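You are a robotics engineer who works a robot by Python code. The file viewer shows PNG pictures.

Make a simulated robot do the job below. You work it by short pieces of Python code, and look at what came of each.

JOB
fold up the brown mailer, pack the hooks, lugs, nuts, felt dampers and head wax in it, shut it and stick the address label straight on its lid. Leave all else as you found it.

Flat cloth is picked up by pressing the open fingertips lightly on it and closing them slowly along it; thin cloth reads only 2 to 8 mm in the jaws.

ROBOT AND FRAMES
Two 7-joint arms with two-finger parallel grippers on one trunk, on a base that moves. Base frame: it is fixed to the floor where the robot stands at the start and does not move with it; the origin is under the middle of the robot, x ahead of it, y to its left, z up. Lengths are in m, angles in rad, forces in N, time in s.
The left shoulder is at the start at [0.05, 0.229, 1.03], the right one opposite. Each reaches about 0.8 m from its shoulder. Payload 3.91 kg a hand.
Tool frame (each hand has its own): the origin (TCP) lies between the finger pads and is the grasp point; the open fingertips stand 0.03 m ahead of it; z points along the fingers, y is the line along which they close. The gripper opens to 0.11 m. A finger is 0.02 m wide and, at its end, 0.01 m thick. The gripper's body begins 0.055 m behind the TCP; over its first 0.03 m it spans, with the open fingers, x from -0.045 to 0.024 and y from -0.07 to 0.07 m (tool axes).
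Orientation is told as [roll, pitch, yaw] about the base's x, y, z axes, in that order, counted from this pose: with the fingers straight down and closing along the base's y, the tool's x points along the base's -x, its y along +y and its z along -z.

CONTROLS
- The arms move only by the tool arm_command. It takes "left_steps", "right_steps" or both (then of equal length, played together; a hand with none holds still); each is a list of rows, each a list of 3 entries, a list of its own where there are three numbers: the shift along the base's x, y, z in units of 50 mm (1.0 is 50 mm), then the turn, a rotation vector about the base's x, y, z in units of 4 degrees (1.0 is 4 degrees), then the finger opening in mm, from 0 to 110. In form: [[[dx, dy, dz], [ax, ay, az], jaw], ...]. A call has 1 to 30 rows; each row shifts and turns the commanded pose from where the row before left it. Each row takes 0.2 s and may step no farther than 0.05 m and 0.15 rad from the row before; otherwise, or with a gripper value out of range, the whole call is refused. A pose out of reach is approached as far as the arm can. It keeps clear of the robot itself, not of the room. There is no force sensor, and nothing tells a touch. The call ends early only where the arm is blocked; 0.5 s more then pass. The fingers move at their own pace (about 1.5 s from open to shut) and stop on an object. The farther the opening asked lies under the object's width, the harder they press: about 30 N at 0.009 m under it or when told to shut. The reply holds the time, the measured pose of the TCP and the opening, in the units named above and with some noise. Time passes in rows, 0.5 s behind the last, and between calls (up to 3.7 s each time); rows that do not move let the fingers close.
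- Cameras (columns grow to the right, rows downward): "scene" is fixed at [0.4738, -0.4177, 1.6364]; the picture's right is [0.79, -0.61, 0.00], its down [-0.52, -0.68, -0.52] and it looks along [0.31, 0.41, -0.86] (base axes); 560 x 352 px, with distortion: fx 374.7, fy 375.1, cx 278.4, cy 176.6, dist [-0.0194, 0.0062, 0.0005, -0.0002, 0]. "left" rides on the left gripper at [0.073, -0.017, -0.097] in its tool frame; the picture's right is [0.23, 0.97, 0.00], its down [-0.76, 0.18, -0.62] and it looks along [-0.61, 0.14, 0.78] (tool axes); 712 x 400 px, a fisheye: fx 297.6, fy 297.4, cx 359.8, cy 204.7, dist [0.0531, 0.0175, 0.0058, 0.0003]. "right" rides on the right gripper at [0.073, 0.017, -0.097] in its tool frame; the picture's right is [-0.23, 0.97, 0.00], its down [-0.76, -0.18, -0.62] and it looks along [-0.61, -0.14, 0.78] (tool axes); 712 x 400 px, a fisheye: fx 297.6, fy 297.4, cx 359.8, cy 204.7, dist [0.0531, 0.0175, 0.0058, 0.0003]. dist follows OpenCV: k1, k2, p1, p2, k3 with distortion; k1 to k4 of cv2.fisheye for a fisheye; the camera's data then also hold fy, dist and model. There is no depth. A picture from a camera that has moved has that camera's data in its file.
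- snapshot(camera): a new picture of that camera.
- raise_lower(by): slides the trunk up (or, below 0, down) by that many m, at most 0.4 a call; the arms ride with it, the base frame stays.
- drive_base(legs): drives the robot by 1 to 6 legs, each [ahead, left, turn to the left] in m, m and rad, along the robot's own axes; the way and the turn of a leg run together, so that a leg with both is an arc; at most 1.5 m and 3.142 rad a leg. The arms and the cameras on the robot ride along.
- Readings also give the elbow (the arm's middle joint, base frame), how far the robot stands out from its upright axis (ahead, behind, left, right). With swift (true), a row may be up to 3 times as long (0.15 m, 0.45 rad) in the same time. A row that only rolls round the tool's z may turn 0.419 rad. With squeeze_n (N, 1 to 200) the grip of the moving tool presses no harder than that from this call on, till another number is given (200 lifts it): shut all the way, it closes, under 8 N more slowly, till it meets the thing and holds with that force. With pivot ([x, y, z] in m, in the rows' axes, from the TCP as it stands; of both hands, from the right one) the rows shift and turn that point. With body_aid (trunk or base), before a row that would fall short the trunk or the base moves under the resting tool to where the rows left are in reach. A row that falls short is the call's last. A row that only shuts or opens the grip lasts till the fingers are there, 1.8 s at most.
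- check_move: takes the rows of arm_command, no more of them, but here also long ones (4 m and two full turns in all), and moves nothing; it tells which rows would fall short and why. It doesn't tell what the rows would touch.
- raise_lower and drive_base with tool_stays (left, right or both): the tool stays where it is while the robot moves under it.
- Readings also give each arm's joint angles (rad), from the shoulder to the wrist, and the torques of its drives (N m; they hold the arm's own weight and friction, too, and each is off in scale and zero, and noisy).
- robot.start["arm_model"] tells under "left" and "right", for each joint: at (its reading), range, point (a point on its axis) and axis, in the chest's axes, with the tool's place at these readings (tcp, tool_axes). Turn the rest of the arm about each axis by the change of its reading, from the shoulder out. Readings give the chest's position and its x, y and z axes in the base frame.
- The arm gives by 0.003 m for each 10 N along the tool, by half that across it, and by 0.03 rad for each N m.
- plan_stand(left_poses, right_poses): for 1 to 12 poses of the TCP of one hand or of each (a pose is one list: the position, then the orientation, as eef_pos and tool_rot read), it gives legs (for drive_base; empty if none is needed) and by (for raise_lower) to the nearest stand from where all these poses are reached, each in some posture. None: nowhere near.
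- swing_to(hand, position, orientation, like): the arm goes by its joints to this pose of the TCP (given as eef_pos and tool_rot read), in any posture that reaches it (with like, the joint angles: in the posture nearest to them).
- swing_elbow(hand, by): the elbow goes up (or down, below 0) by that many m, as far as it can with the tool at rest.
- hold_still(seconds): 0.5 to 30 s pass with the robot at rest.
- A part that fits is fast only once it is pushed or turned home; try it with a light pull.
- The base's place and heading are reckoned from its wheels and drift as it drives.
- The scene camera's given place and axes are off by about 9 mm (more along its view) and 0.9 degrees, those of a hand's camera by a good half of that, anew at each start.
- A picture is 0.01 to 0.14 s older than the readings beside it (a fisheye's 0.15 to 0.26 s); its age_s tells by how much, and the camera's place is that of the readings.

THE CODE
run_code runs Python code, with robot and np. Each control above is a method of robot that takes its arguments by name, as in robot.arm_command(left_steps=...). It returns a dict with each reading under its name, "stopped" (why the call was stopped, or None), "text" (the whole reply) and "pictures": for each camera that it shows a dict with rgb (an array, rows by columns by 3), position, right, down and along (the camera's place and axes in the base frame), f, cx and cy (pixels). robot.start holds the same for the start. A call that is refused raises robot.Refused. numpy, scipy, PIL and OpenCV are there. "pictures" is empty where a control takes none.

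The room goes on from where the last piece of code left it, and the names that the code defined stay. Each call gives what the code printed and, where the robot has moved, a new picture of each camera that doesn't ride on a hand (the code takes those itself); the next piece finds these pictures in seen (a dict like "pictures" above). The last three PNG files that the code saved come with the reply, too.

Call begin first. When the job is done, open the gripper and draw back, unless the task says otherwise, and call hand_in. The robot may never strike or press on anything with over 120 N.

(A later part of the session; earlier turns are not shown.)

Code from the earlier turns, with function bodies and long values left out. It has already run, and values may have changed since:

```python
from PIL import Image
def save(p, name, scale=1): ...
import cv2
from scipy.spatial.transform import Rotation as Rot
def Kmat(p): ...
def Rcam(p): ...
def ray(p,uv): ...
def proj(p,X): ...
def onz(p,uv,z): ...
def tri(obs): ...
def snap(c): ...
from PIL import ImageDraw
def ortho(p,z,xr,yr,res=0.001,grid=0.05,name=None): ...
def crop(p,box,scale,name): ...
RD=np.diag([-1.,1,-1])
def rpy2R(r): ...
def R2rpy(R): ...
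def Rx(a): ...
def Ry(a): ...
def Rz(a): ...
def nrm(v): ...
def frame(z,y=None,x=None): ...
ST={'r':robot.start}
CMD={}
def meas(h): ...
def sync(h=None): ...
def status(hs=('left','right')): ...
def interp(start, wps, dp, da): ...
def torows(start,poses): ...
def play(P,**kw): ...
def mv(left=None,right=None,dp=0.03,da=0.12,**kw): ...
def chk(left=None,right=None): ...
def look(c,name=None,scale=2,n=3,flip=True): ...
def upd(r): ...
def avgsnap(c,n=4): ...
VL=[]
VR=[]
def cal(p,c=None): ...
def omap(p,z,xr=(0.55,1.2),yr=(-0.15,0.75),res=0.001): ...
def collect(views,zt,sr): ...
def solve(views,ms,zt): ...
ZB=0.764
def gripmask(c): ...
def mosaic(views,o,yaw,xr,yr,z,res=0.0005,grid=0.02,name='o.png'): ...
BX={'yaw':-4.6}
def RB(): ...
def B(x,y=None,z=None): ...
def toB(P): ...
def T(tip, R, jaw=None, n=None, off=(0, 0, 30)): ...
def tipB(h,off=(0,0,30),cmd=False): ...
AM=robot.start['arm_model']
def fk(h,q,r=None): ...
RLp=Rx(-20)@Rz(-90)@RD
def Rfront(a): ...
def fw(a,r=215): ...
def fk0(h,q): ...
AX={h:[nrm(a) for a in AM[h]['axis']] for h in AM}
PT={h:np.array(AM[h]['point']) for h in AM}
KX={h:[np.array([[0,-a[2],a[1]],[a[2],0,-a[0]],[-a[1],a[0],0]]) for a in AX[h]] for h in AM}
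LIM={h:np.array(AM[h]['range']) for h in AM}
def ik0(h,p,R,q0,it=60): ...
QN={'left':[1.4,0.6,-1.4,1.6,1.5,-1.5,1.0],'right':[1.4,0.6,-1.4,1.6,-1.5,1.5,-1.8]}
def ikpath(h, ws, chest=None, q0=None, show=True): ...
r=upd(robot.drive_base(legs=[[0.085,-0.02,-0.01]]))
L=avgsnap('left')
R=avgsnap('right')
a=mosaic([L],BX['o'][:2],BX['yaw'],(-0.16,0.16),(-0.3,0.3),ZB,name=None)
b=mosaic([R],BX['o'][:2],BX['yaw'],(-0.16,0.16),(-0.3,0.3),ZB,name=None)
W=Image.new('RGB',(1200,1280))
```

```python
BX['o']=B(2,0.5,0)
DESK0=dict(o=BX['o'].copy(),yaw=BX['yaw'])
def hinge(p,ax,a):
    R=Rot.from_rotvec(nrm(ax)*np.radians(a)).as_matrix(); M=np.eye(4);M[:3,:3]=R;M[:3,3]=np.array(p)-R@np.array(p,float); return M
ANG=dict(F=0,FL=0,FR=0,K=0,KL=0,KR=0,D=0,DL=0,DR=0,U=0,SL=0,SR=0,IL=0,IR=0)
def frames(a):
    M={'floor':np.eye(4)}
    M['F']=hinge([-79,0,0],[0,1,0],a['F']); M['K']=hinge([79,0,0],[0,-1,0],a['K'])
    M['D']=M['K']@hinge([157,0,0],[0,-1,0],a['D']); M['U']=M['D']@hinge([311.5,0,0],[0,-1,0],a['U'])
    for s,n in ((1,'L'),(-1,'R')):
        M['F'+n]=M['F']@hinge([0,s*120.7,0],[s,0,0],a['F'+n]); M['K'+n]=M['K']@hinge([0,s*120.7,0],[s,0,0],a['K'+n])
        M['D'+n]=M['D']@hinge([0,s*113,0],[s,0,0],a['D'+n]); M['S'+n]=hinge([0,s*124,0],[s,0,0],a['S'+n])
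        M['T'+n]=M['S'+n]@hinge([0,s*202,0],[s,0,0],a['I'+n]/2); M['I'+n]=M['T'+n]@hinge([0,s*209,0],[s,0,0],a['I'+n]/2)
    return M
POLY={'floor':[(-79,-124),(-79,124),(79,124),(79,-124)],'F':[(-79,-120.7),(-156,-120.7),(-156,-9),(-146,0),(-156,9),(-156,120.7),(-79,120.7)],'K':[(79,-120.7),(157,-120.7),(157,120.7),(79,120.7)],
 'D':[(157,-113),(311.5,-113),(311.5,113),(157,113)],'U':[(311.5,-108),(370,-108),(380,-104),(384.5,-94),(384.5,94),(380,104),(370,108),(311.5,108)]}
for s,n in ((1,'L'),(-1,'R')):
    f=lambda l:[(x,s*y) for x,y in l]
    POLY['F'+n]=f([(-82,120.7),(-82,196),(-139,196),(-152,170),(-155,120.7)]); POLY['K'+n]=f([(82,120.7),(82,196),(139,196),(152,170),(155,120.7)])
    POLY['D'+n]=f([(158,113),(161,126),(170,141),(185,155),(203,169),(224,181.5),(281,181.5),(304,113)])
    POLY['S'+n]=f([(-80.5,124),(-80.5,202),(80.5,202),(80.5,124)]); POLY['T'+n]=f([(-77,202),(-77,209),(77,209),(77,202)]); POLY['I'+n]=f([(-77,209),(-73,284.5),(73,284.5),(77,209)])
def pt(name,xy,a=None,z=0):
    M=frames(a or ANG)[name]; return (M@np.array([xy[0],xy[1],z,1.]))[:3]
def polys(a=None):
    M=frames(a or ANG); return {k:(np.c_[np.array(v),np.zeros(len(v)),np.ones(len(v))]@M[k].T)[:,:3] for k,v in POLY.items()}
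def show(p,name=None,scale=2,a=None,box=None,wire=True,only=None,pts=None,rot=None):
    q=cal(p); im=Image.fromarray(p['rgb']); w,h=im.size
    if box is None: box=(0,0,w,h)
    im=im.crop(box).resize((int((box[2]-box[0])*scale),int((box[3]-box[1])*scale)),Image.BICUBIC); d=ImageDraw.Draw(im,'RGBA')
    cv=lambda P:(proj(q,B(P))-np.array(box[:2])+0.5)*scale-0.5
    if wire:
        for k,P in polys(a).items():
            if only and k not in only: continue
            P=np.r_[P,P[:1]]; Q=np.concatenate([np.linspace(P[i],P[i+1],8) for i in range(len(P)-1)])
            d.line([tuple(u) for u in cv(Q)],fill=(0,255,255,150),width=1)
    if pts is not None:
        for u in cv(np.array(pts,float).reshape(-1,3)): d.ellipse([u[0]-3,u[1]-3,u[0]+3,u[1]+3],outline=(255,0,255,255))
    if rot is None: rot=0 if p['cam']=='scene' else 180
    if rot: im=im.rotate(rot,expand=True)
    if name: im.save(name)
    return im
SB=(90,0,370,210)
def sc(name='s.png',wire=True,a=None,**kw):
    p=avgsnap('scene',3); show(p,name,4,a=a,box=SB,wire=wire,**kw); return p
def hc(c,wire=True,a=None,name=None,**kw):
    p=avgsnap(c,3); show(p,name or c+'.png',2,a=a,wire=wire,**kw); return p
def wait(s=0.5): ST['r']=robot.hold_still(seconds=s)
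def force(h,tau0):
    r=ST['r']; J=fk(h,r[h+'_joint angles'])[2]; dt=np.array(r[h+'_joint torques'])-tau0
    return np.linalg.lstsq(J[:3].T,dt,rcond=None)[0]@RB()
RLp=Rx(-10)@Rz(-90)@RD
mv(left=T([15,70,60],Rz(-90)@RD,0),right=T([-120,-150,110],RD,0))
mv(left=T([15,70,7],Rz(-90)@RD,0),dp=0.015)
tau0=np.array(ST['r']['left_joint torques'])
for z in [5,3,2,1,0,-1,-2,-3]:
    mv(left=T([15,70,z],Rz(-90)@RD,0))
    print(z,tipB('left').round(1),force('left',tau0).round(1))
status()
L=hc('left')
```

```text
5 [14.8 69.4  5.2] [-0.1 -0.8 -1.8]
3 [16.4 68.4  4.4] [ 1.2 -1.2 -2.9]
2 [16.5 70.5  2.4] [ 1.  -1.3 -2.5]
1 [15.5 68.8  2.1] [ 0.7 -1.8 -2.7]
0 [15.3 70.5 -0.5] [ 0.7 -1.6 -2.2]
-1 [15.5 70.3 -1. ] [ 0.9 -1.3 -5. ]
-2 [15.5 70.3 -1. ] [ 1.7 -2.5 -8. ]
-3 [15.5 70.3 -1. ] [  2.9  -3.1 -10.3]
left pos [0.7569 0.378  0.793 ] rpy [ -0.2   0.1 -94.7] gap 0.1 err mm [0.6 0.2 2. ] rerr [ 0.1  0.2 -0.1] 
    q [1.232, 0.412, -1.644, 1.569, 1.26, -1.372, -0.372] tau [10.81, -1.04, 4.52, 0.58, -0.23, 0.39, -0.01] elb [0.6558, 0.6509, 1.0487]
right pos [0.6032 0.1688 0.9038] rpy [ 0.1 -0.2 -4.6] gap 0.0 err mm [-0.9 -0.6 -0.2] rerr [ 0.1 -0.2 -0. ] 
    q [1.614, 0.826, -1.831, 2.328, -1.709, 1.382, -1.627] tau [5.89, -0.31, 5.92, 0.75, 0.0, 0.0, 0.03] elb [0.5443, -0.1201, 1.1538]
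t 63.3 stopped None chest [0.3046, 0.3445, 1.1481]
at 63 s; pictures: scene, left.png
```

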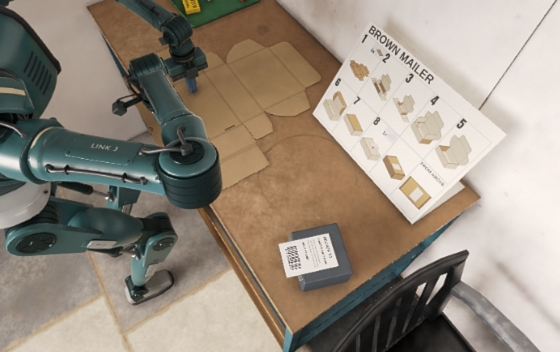

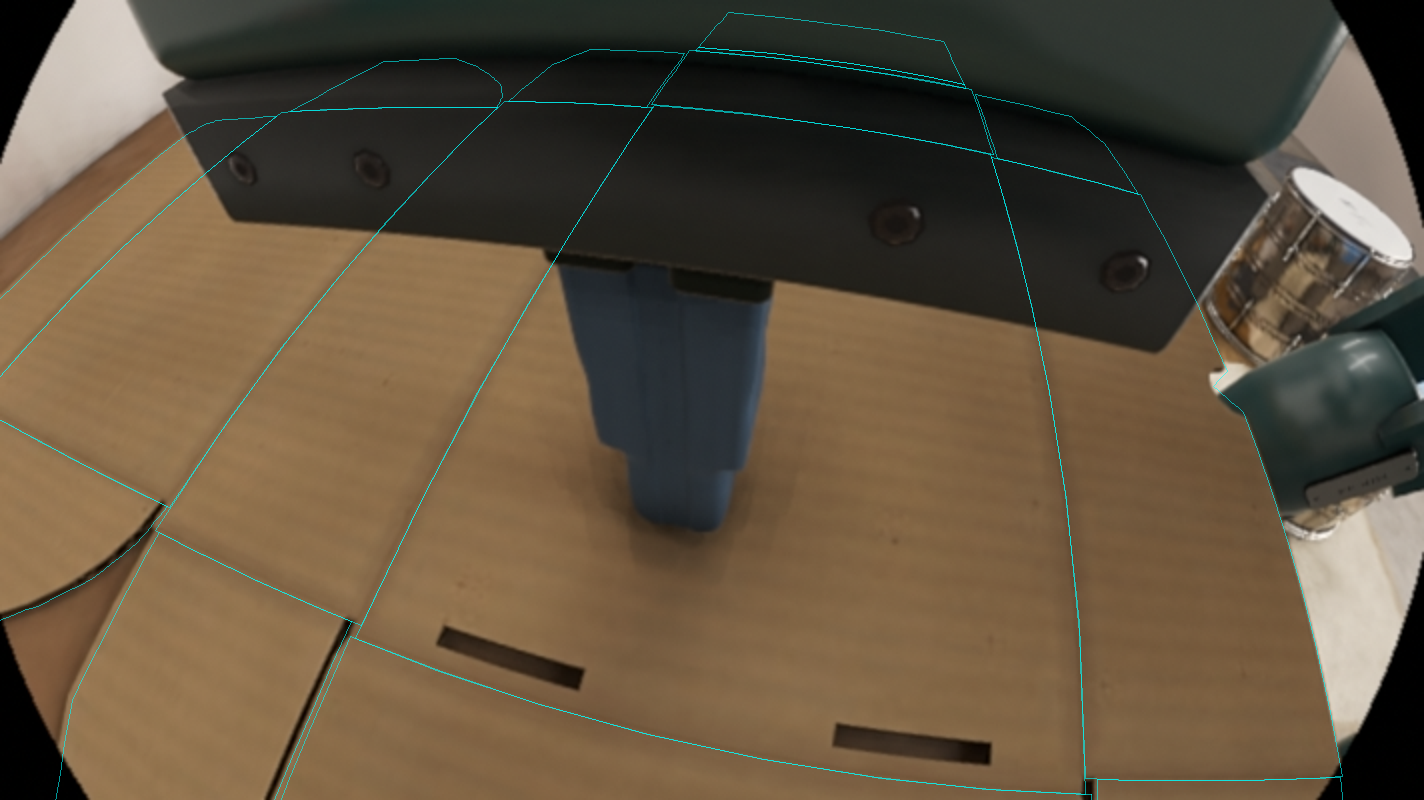

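```python
RL=Rz(-90)@RD
mv(left=[T([15,70,20],RL,0),T([50,20,20],RL,90),T([50,20,20],RL,90,5)])
mv(left=T([50,20,-4.5],RL,90),dp=0.008)
RP=Rz(20)@Ry(-40)@RD
def arcF(a,r=60,y=-25): a=np.radians(a); return [-79-r*np.cos(a),y,-1+r*np.sin(a)]
OFFP=(-10,0,30)
path=[T([-190,-40,60],RP,0,off=OFFP),T([-175,-25,-30],RP,0,off=OFFP),T(arcF(-27,65),RP,0,off=OFFP)]+[T(arcF(a),RP,0,off=OFFP) for a in (0,30,60,90,130)]
ikpath('right',path,q0=ST['r']['right_joint angles']); chk(right=path)
```

```text
r [ 1.57 -0.16 -2.47  2.51 -2.74  1.71 -0.52] err 0.0132 mg 0.00 elb [ -78. -164.  369.] wr [-325.  -86.  217.]
r [ 1.36 -0.14 -2.57  2.24 -2.86  1.59 -0.59] err 0.0169 mg 0.00 elb [ -87. -173.  303.] wr [-315.  -65.  140.]
r [ 1.42 -0.06 -2.57  2.2  -2.86  1.46 -0.65] err 0.0197 mg 0.00 elb [ -79. -198.  322.] wr [-277.  -70.  135.]
r [ 1.47 -0.01 -2.52  2.29 -2.86  1.5  -0.71] err 0.0136 mg 0.00 elb [ -75. -212.  336.] wr [-279.  -76.  161.]
r [ 1.5   0.09 -2.41  2.36 -2.86  1.52 -0.83] err 0.0017 mg 0.00 elb [ -74. -242.  345.] wr [-271.  -76.  191.]
r [ 1.51  0.22 -2.3   2.38 -2.83  1.48 -0.99] err 0.0000 mg 0.03 elb [ -77. -281.  350.] wr [-249.  -76.  213.]
r [ 1.46  0.35 -2.18  2.34 -2.82  1.42 -1.18] err 0.0000 mg 0.05 elb [ -88. -319.  340.] wr [-219.  -76.  221.]
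r [ 1.37  0.44 -2.08  2.22 -2.83  1.31 -1.35] err 0.0000 mg 0.03 elb [-101. -344.  317.] wr [-181.  -76.  207.]
right hand would fall short: row 1, 2, 3 (row 1: joint 4 at its end (1 is at the shoulder); short by 0.1 m and 0.506 rad; another posture of the arm reaches the last pose; with body_aid the robot looks for a place from which the rows are in reach)
at 66 s; pictures: scene
```

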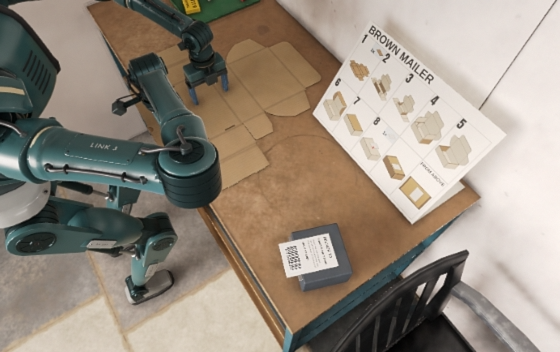

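```python
def chk(left=None,right=None,pr=True,dp=10,da=10):
    a={}
    for h,w in (('left',left),('right',right)):
        if w is None: continue
        if isinstance(w,tuple): w=[w]
        a[h+'_steps']=torows(CMD[h],interp(CMD[h],w,dp,da))
    if len(a)==2:
        n=max(len(v) for v in a.values())
        for k in a: a[k]=a[k]+[[[0,0,0],[0,0,0],a[k][-1][2]]]*(n-len(a[k]))
    r=robot.check_move(**a)
    if pr: print(r['text'])
    return 'every row is in reach' in r['text']
for roll,pit in [(0,-25),(15,-25),(25,-30),(35,-30),(25,-35)]:
    RP=Rx(roll)@Ry(pit)@RD
    path=[T([-175,-60,60],RP,0,off=OFFP),T([-165,-50,-35],RP,0,off=OFFP),T(arcF(-30,65,-50),RP,0,off=OFFP)]+[T(arcF(a,y=-50),RP,0,off=OFFP) for a in (0,60,130)]
    o=ikpath('right',path,q0=ST['r']['right_joint angles'],show=False); print(roll,pit,[round(x[2],2) for x in o],o[1][0].round(2)); chk(right=path)
```

```text
0 -25 [np.float64(0.03), np.float64(0.23), np.float64(0.24), np.float64(0.25), np.float64(0.2), np.float64(0.39)] [ 1.26  0.17 -2.28  2.22 -2.64  1.52 -0.77]
right hand would fall short: row 1, 2 (row 1: the arm would meet the robot's body; short by 0.015 m and 0.052 rad; another posture of the arm reaches the last pose; with body_aid the robot looks for a place from which the rows are in reach)
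15 -25 [np.float64(0.0), np.float64(0.0), np.float64(0.0), np.float64(0.0), np.float64(0.11), np.float64(0.3)] [ 1.17  0.42 -2.27  2.3  -2.86  1.35 -0.78]
right hand would fall short: row 1, 2 (row 1: joint 4 at its end (1 is at the shoulder); short by 0.064 m and 0.244 rad; another posture of the arm reaches the last pose; with body_aid the robot looks for a place from which the rows are in reach)
25 -30 [np.float64(0.0), np.float64(0.0), np.float64(0.0), np.float64(0.0), np.float64(0.0), np.float64(0.08)] [ 1.11  0.51 -2.34  2.35 -2.86  1.32 -0.66]
right hand would fall short: row 1, 2, 3, 4, 5 (row 1: joint 4 at its end (1 is at the shoulder); short by 0.079 m and 0.419 rad; another posture of the arm reaches the last pose; with body_aid the robot looks for a place from which the rows are in reach)
35 -30 [np.float64(0.0), np.float64(0.0), np.float64(0.0), np.float64(0.0), np.float64(0.0), np.float64(0.12)] [-0.67  0.2  -0.39  2.27 -2.86  0.86 -2.66]
right hand would fall short: row 1, 2, 3, 4, 5 (row 1: joint 4 at its end (1 is at the shoulder); short by 0.083 m and 0.524 rad; another posture of the arm reaches the last pose; with body_aid the robot looks for a place from which the rows are in reach)
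25 -35 [np.float64(0.0), np.float64(0.0), np.float64(0.0), np.float64(0.0), np.float64(0.0), np.float64(0.0)] [ 1.41 -0.05 -2.57  2.3  -2.86  1.49  0.02]
right hand would fall short: row 1, 2, 3, 4, 5, 6 (row 1: joint 4 at its end (1 is at the shoulder); short by 0.086 m and 0.506 rad; another posture of the arm reaches the last pose; with body_aid the robot looks for a place from which the rows are in reach)
at 66 s; pictures: scene
```

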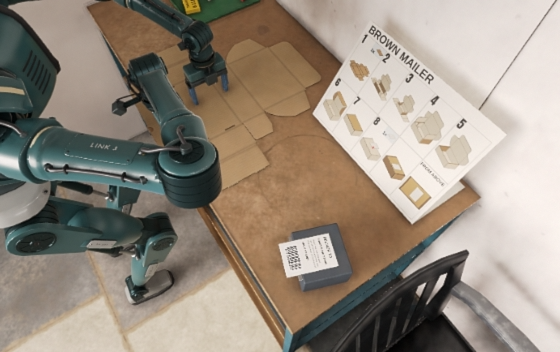

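```python
mv(left=T([50,20,60],RL,90))
r=upd(robot.drive_base(legs=[[-0.065,0,0]])); print(r['robot x, y, heading'],r['stopped'],toB(r['chest position']))
RLt=Rx(-15)@RL
mv(left=T([50,20,50],RLt,90))
for roll,pit in [(0,-25),(0,-30),(0,-35),(10,-30)]:
    RP=Rx(roll)@Ry(pit)@RD
    path=[T([-175,-60,60],RP,0,off=OFFP),T([-168,-30,-35],RP,0,off=OFFP),T(arcF(-30,65,-30),RP,0,off=OFFP)]+[T(arcF(a,y=-30),RP,0,off=OFFP) for a in (0,60,130)]
    o=ikpath('right',path,q0=ST['r']['right_joint angles'],show=False); print(roll,pit,[round(x[2],2) for x in o],o[1][0].round(2)); chk(right=path)
L=hc('left'); status()
```

```text
[0.2385, 0.3505, -0.076] None [-497.3734    0.8442  384.1   ]
0 -25 [np.float64(0.16), np.float64(0.3), np.float64(0.32), np.float64(0.4), np.float64(0.41), np.float64(0.59)] [ 1.27  0.23 -2.15  2.07 -2.57  1.41 -0.98]
every row is in reach
0 -30 [np.float64(0.14), np.float64(0.22), np.float64(0.24), np.float64(0.31), np.float64(0.38), np.float64(0.48)] [ 1.3   0.16 -2.24  2.07 -2.64  1.45 -0.86]
every row is in reach
0 -35 [np.float64(0.13), np.float64(0.17), np.float64(0.17), np.float64(0.24), np.float64(0.36), np.float64(0.38)] [ 1.32  0.08 -2.33  2.07 -2.69  1.5  -0.74]
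every row is in reach
10 -30 [np.float64(0.08), np.float64(0.02), np.float64(0.06), np.float64(0.13), np.float64(0.3), np.float64(0.37)] [ 1.24  0.31 -2.22  2.13 -2.84  1.35 -0.84]
every row is in reach
left pos [0.7881 0.3327 0.844 ] rpy [  0.1 -15.1 -94.8] gap 90.5 err mm [ 0.3 -0.2  1. ] rerr [-0.1 -0.  -0.2] 
    q [1.253, 0.264, -1.428, 1.138, 1.443, -1.295, -0.74] tau [16.2, -1.3, 5.98, 1.56, 0.22, 0.05, -0.01] elb [0.5999, 0.6131, 1.0559]
right pos [0.5361 0.1744 0.905 ] rpy [ 0.1 -0.1 -4.6] gap 0.0 err mm [-0.1  0.  -0.2] rerr [0.  0.1 0. ] 
    q [1.613, 0.824, -1.834, 2.328, -1.714, 1.381, -1.625] tau [5.72, -0.18, 6.15, 0.64, 0.04, 0.01, -0.02] elb [0.476, -0.1147, 1.1501]
t 70.4 stopped None chest [0.24, 0.35, 1.1481]
at 70 s; pictures: scene, left.png
```

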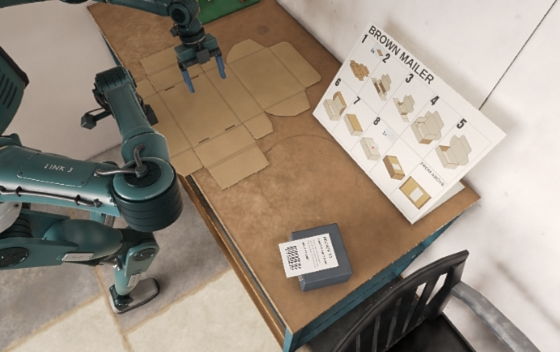

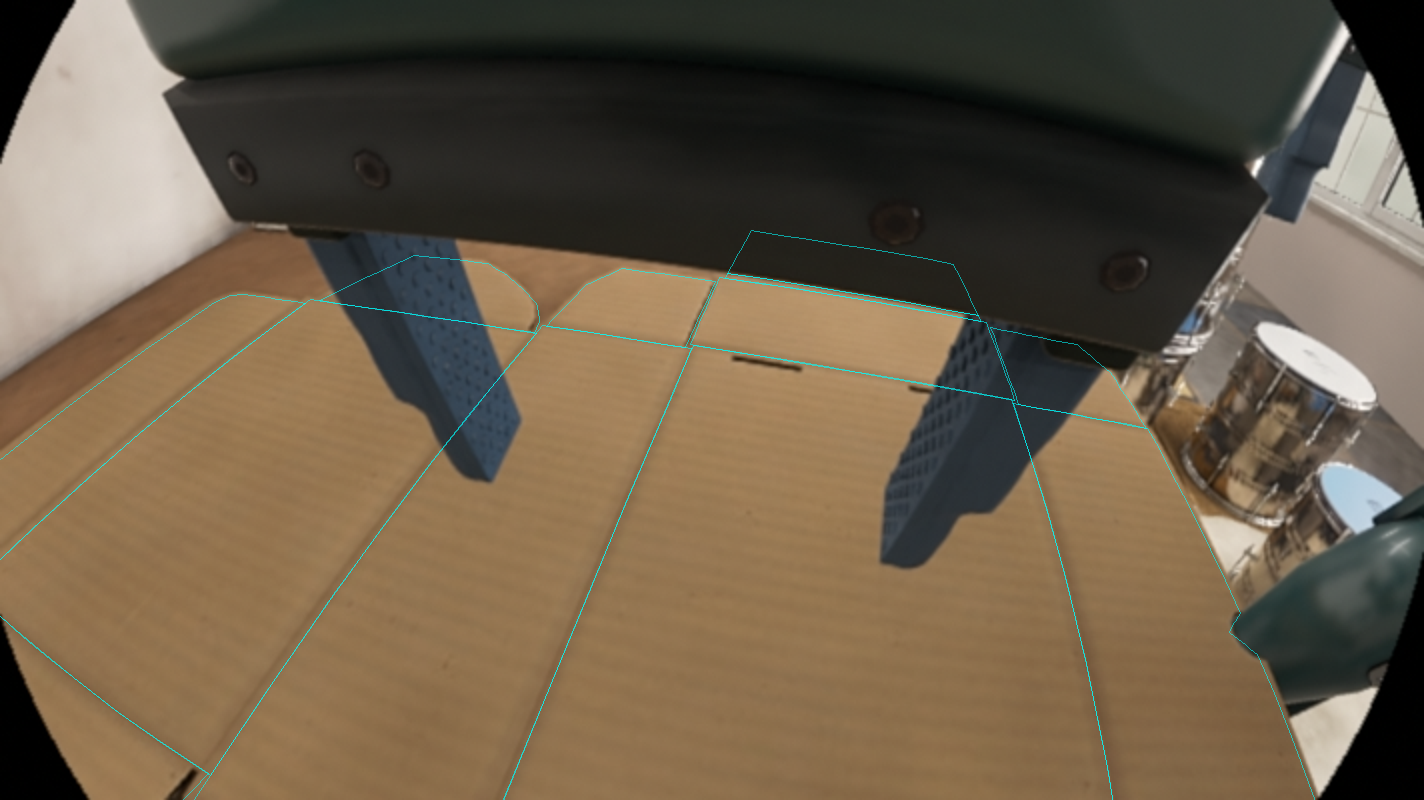

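```python
BX['o']=B(1,0,0)
mv(left=T([50,0,10],RLt,90,off=(10,0,30)))
tl0=np.array(ST['r']['left_joint torques'])
mv(left=T([50,0,-5],RLt,90,off=(10,0,30)),dp=0.008); print(force('left',tl0),tipB('left',(10,0,30)))
RP=Ry(-35)@RD
mv(right=[T([-175,-60,60],RP,0,off=OFFP),T([-168,-30,-35],RP,0,off=OFFP)])
mv(right=T(arcF(-33,65,-30),RP,0,off=OFFP),dp=0.01)
tr0=np.array(ST['r']['right_joint torques'])
for a in (-15,0,15,30,45):
    mv(right=T(arcF(a,62,-30),RP,0,off=OFFP),dp=0.008); print(a,force('right',tr0).round(1),tipB('right',OFFP).round(1))
ANG['F']=45
L=hc('left');R=hc('right')
```

```text
[ 1.0812 -1.1607 -6.9486] [51.8333  0.1529 -1.9719]
-15 [-2.9 -1.3  3.7] [-138.3  -30.9  -18.6]
0 [-3.8 -3.1  6.5] [-140.7  -29.7   -4.1]
15 [-1.1 -1.2  3.2] [-138.9  -29.5   12.9]
30 [-1.  -3.1  4.9] [-131.5  -31.1   27.7]
45 [-0.8 -0.7  4.2] [-121.3  -30.7   41.8]
at 81 s; pictures: scene, left.png, right.png
```

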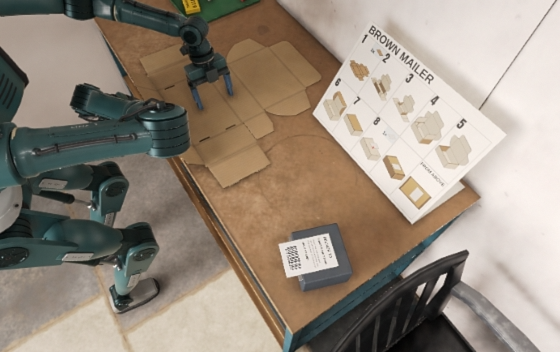

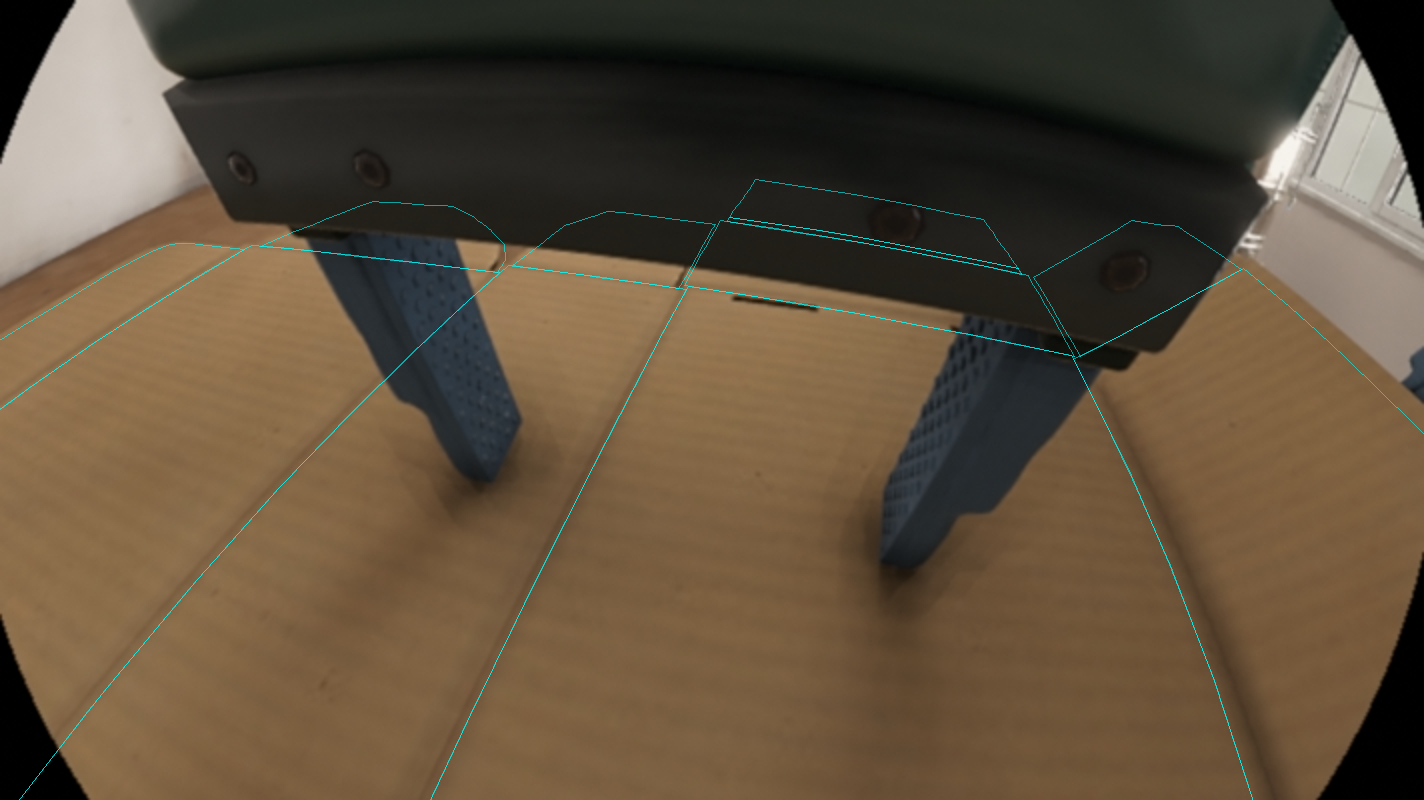

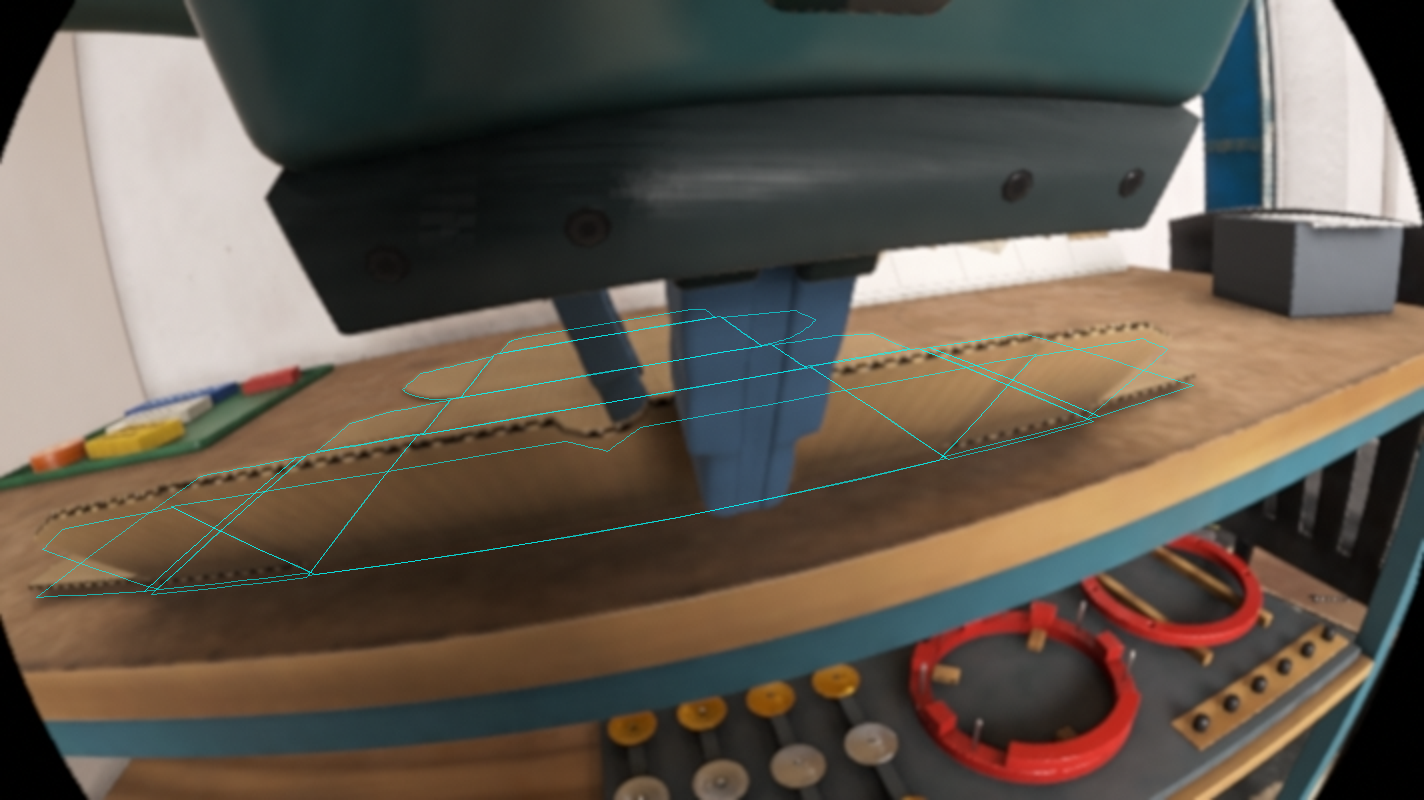

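```python
mv(right=[T(arcF(a,62,-30),RP,0,off=OFFP) for a in (55,65,75,85,92)],dp=0.008); print(force('right',tr0).round(1),tipB('right',OFFP).round(1))
ANG['F']=92
R=hc('right',name='r1.png')
mv(right=[T([-110,-30,65],RP,0,off=OFFP),T([-165,-30,65],RP,0,off=OFFP)],dp=0.01); wait(1)
ANG['F']=60
L=hc('left');R=hc('right')
```

```text
[ 5.6 -0.4 -1.8] [-76.9 -29.2  59.4]
at 86 s; pictures: scene, r1.png, left.png, right.png
```

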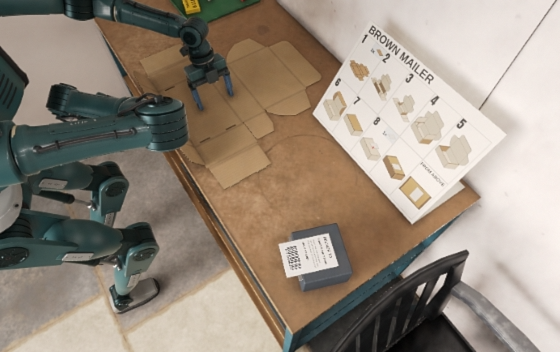

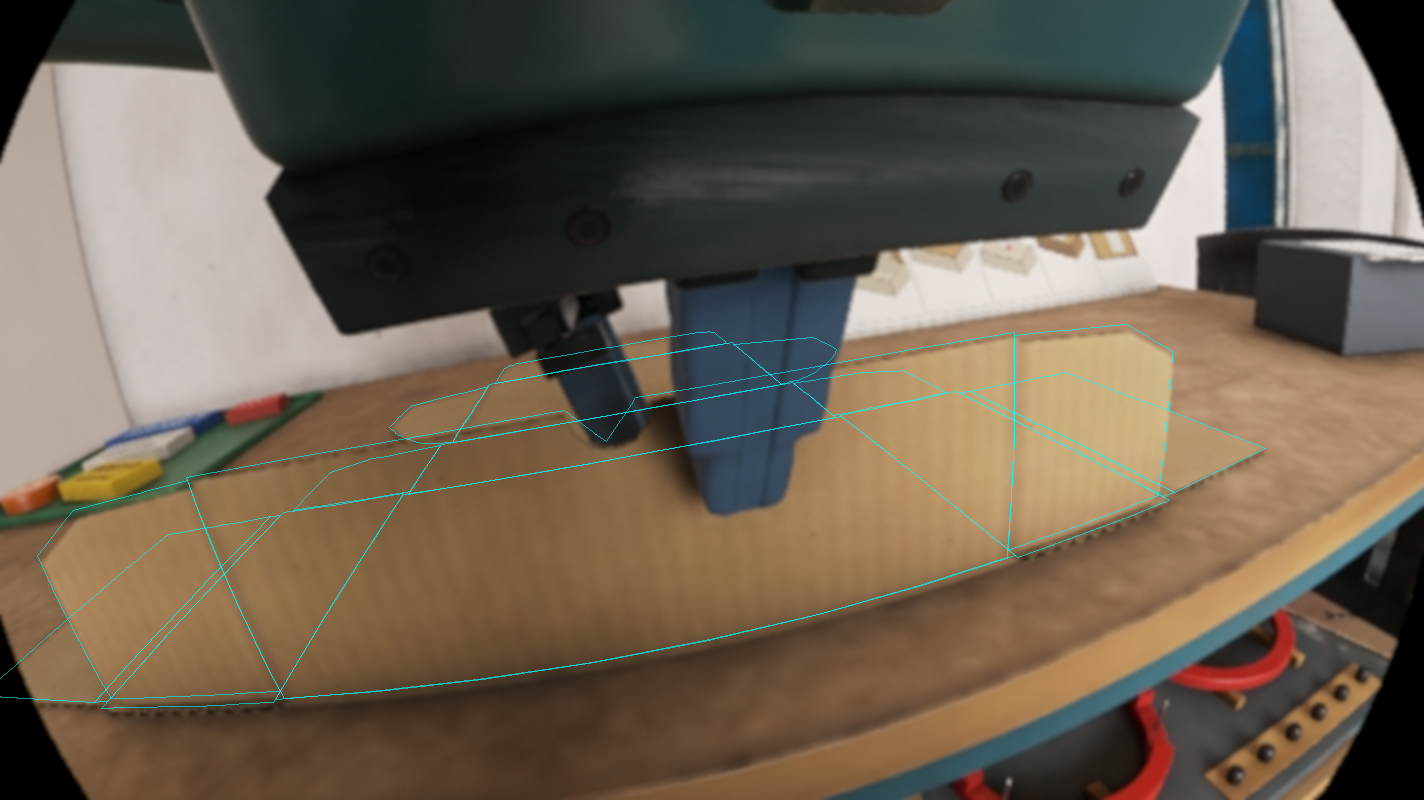

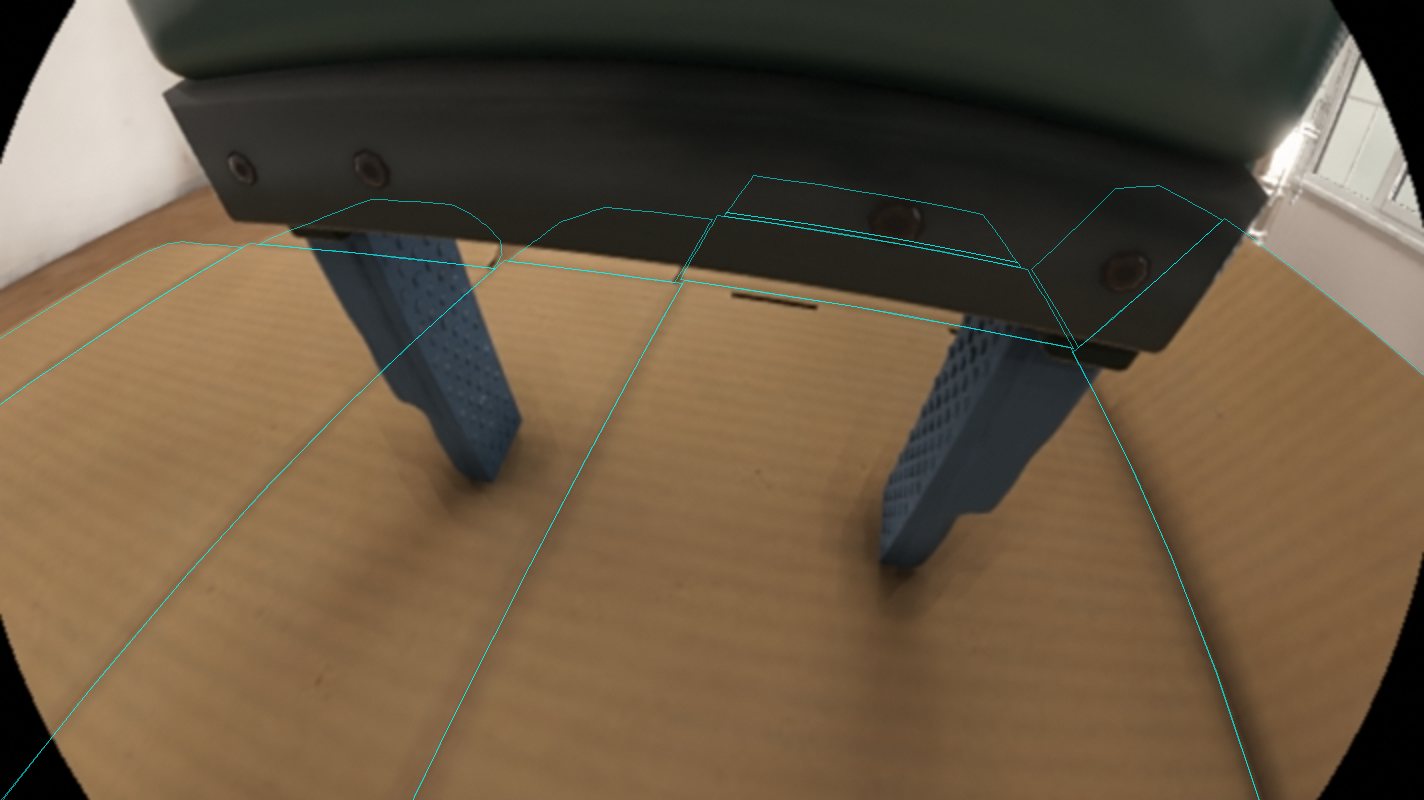

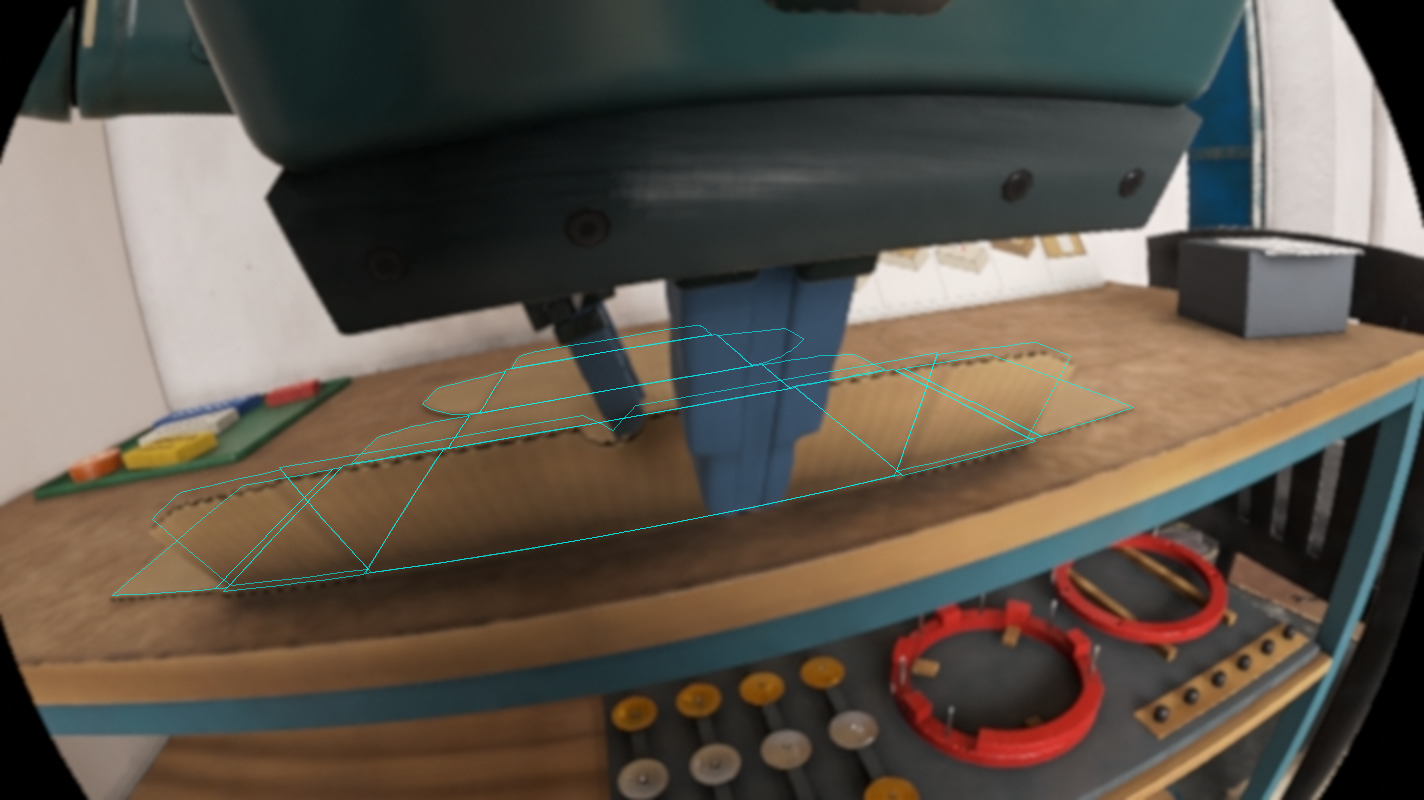

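```python
ANG['F']=58
mv(right=[T([-165,-60,130],RP,0,off=OFFP),T([-120,-200,160],RD,0)])
mv(left=T([50-47,0,-4.5],RLt,90,off=(10,0,30)),dp=0.008)
mv(left=T([50-47,0,40],RLt,90,off=(10,0,30)),dp=0.015)
BX['o']=B(-45,0,0)
mv(left=T([0,40,110],RL,110))
mv(right=T([-40,-230,230],Rx(55)@Rz(90)@RD,110))
wait(); status()
L=hc('left');R=hc('right'); S=sc()
```

```text
left pos [0.6961 0.3541 0.9051] rpy [ -0.1   0.1 -94.7] gap 109.8 err mm [1.  1.4 1.1] rerr [ 0.1  0.  -0.1] 
    q [1.398, 0.358, -1.522, 1.613, 1.408, -1.566, -0.321] tau [14.09, -0.69, 6.36, 1.01, 0.07, -0.07, 0.01] elb [0.6065, 0.639, 1.0986]
right pos [0.6174 0.0923 0.9794] rpy [ 12.8 -25.6  32.7] gap 109.8 err mm [-14.2  30.  -31.8] rerr [-20.5  24.1 -43.1] 
    q [1.41, 1.306, -1.403, 2.171, -1.456, 1.129, -3.012] tau [5.53, 1.2, 7.2, 0.1, 0.14, -0.4, 0.04] elb [0.343, -0.1833, 1.1388]
t 95.1 stopped None chest [0.238, 0.3496, 1.1502]
at 95 s; pictures: scene, left.png, right.png, s.png
```

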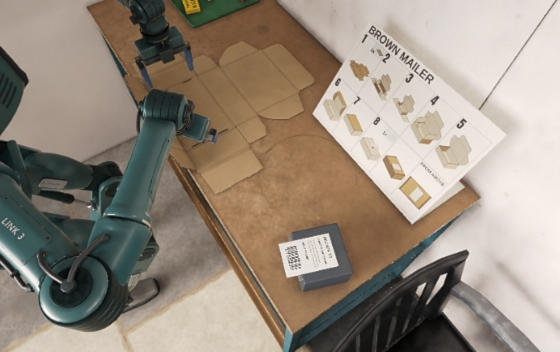

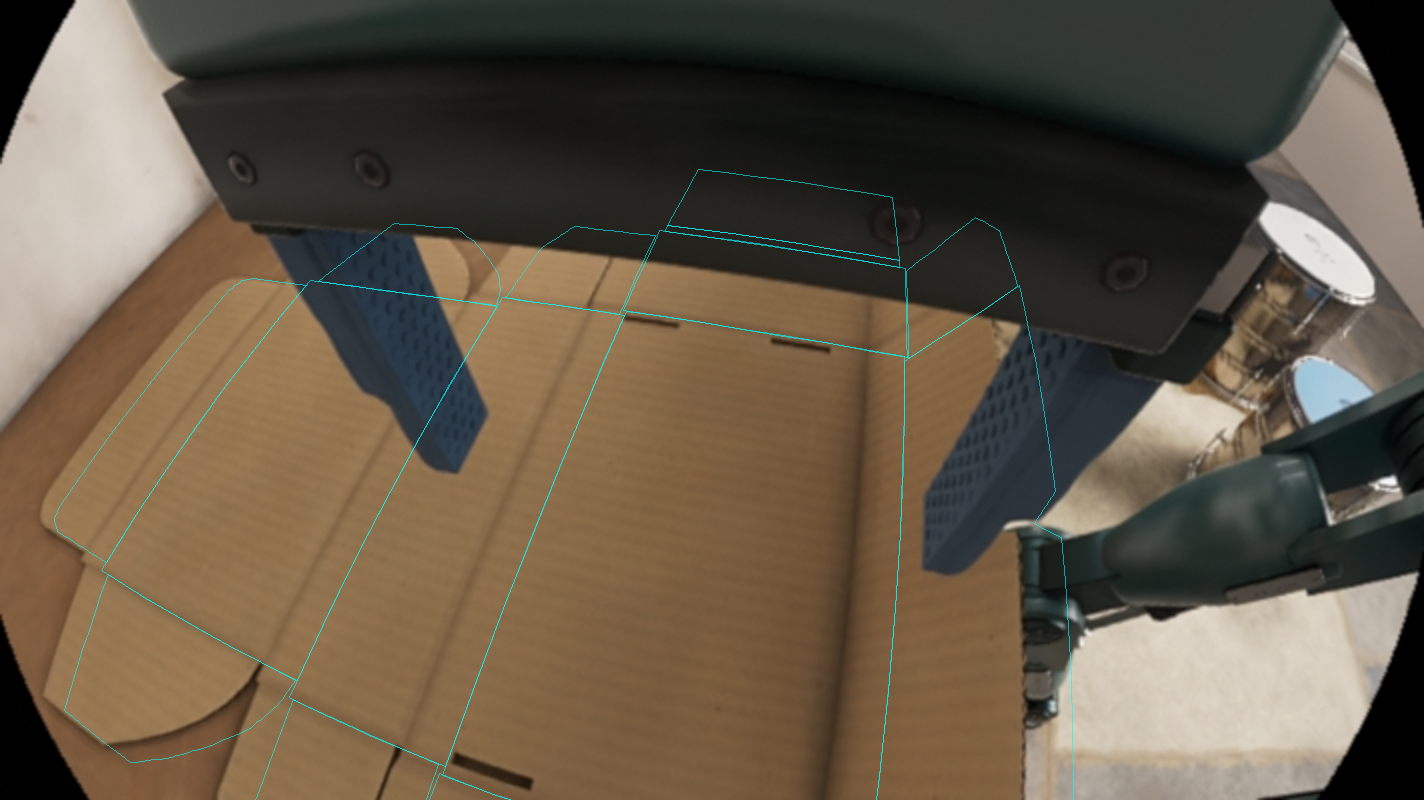

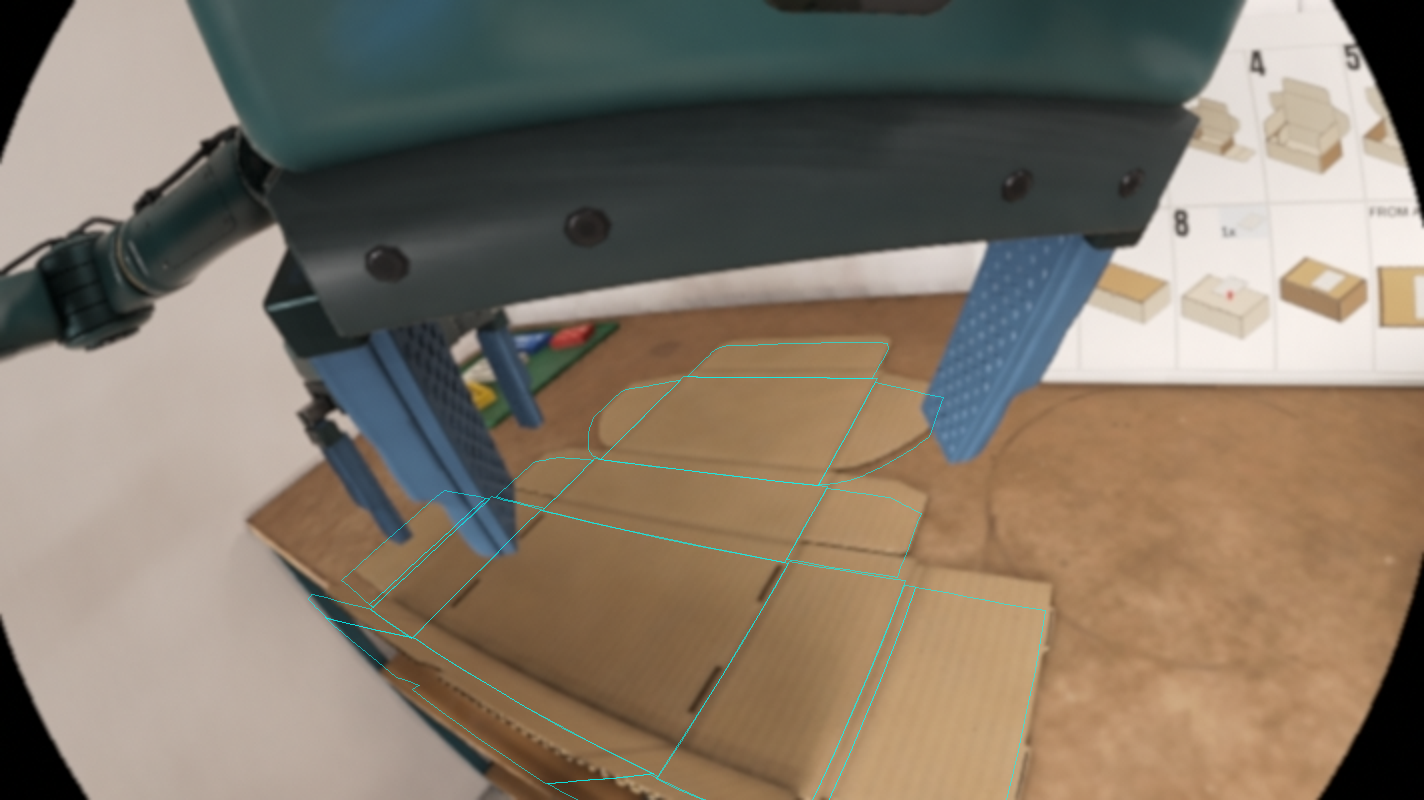

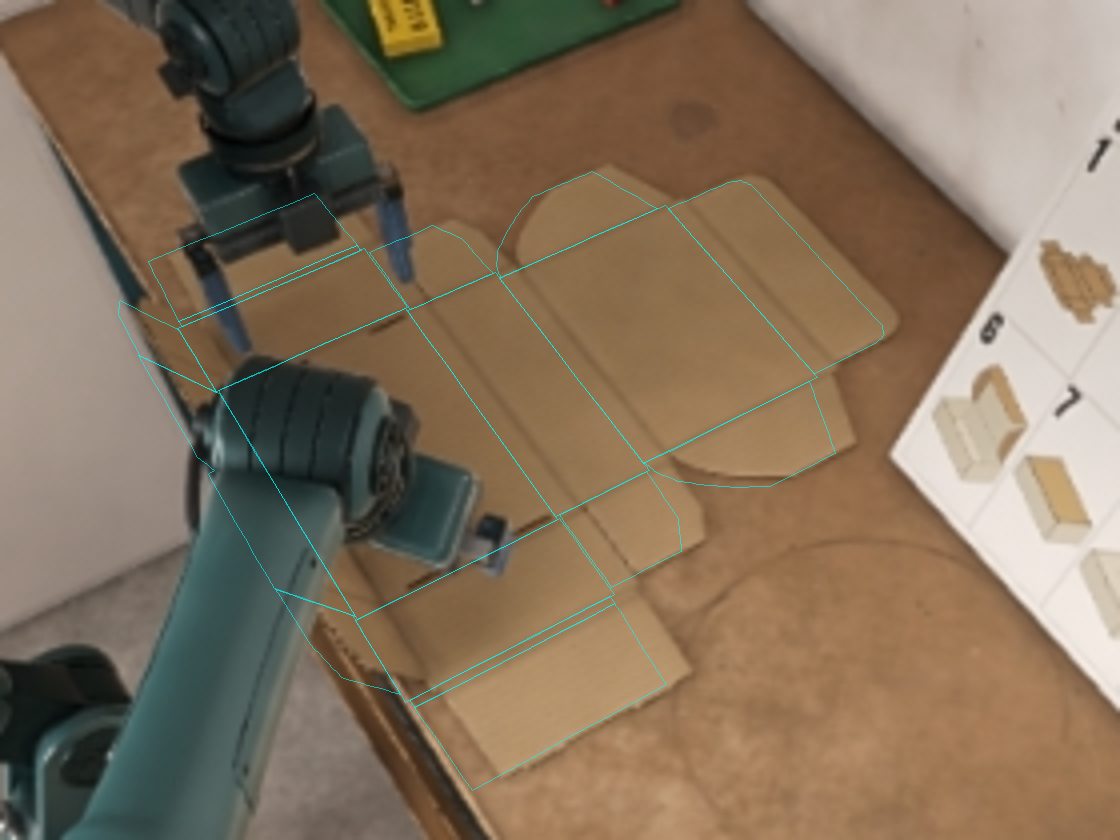

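```python
def play(P,**kw):
    n=max(len(v) for v in P.values())
    for h in P: P[h]=P[h]+[P[h][-1]]*(n-len(P[h]))
    for i in range(0,n,30):
        a={h+'_steps':torows(CMD[h],P[h][i:i+30]) for h in P}
        r=robot.arm_command(**a,**kw); ST['r']=r
        for h in P: CMD[h]=list(P[h][min(i+30,n)-1])
        bad=r['stopped'] or 'short' in r['text']
        for h in P:
            p,R=meas(h)
            if np.linalg.norm(p-CMD[h][0])>0.012 or np.linalg.norm(Rot.from_matrix(R@CMD[h][1].T).as_rotvec())>0.07: bad=True
        if bad:
            print('!!! PROBLEM:',r['stopped'],[l for l in r['text'].split('\n') if ':' not in l[:32] or 'short' in l]); status(list(P))
            for h in P: sync(h)
            raise RuntimeError('move failed')
    return True
sync('right')
mv(right=T([-60,-170,130],Rz(-20)@RD,110)); status(['right'])
SLOTS=np.array([[41.5,117.5],[-41.5,117.5],[41.5,-117.5],[-41.5,-117.5]])
def locate(ps,sr=35,apply=True,z=0):
    A=[];Bq=[]
    for p in ps:
        im=np.array(mosaic([p],BX['o'][:2],BX['yaw'],(-0.14,0.14),(-0.18,0.18),BX['o'][2]+z/1000,res=0.0005,grid=0,name=None)).astype(np.float32)
        g=np.log(im[...,0]+5); Tm=np.zeros((90,30),np.float32); Tm[13:78,11:20]=-1; Tm=cv2.GaussianBlur(Tm,(0,0),1.5)
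        cc=cv2.matchTemplate(g,Tm,cv2.TM_CCOEFF_NORMED)
        for s in SLOTS:
            r0=int((140-s[0])*2-45);c0=int((180-s[1])*2-15); sub=cc[max(0,r0-2*sr):r0+2*sr+1,max(0,c0-2*sr):c0+2*sr+1]
            a,b=np.unravel_index(sub.argmax(),sub.shape)
            if sub[a,b]>0.7:
                f=np.array([140-(max(0,r0-2*sr)+a+45)/2,180-(max(0,c0-2*sr)+b+15)/2]); A.append(s);Bq.append(f); print(p['cam'],s,f-s,round(float(sub[a,b]),2))
    A=np.array(A);Bq=np.array(Bq)
    if len(A)<2: print('not found'); return
    a0,b0=A.mean(0),Bq.mean(0); H=(A-a0).T@(Bq-b0); th=np.degrees(np.arctan2(H[0,1]-H[1,0],H[0,0]+H[1,1])); t=b0-Rz(th)[:2,:2]@a0
    print('shift',t,'turn',th)
    if apply: BX['o']=B(t[0],t[1],0); BX['yaw']+=th
BX['o']=B(20,0,0)
L=avgsnap('left');R=avgsnap('right'); locate([L,R],15)
show(L,'left.png');show(R,'right.png'); print(BX,toB(DESK0['o']),toB(ST['r']['chest position']))
```

```text
right pos [0.6171 0.1473 0.9248] rpy [ -0.3   0.  -24.8] gap 109.8 err mm [-1.3 -0.9  0.8] rerr [-0.3  0.1 -0.2] 
    q [1.482, 0.831, -1.566, 2.051, -1.653, 1.55, -1.569] tau [7.34, 0.87, 6.84, 0.69, -0.03, -0.02, -0.02] elb [0.4716, -0.1138, 1.125]
t 97.5 stopped None chest [0.2387, 0.3483, 1.1439]
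left [  41.5 -117.5] [ 0.5 -1. ] 0.96
left [ -41.5 -117.5] [ 0.  -1.5] 0.96
right [ 41.5 117.5] [-2.  -3.5] 0.96
right [ -41.5 -117.5] [-2. -2.] 0.98
shift [-1.1479 -2.0006] turn 0.26616860509119283
{'yaw': np.float64(-4.333831394908807), 'o': array([0.7105, 0.3093, 0.764 ])} [25.1569  1.8838  0.    ] [-473.375     3.2452  379.9   ]
at 97 s; pictures: scene, left.png, right.png
```

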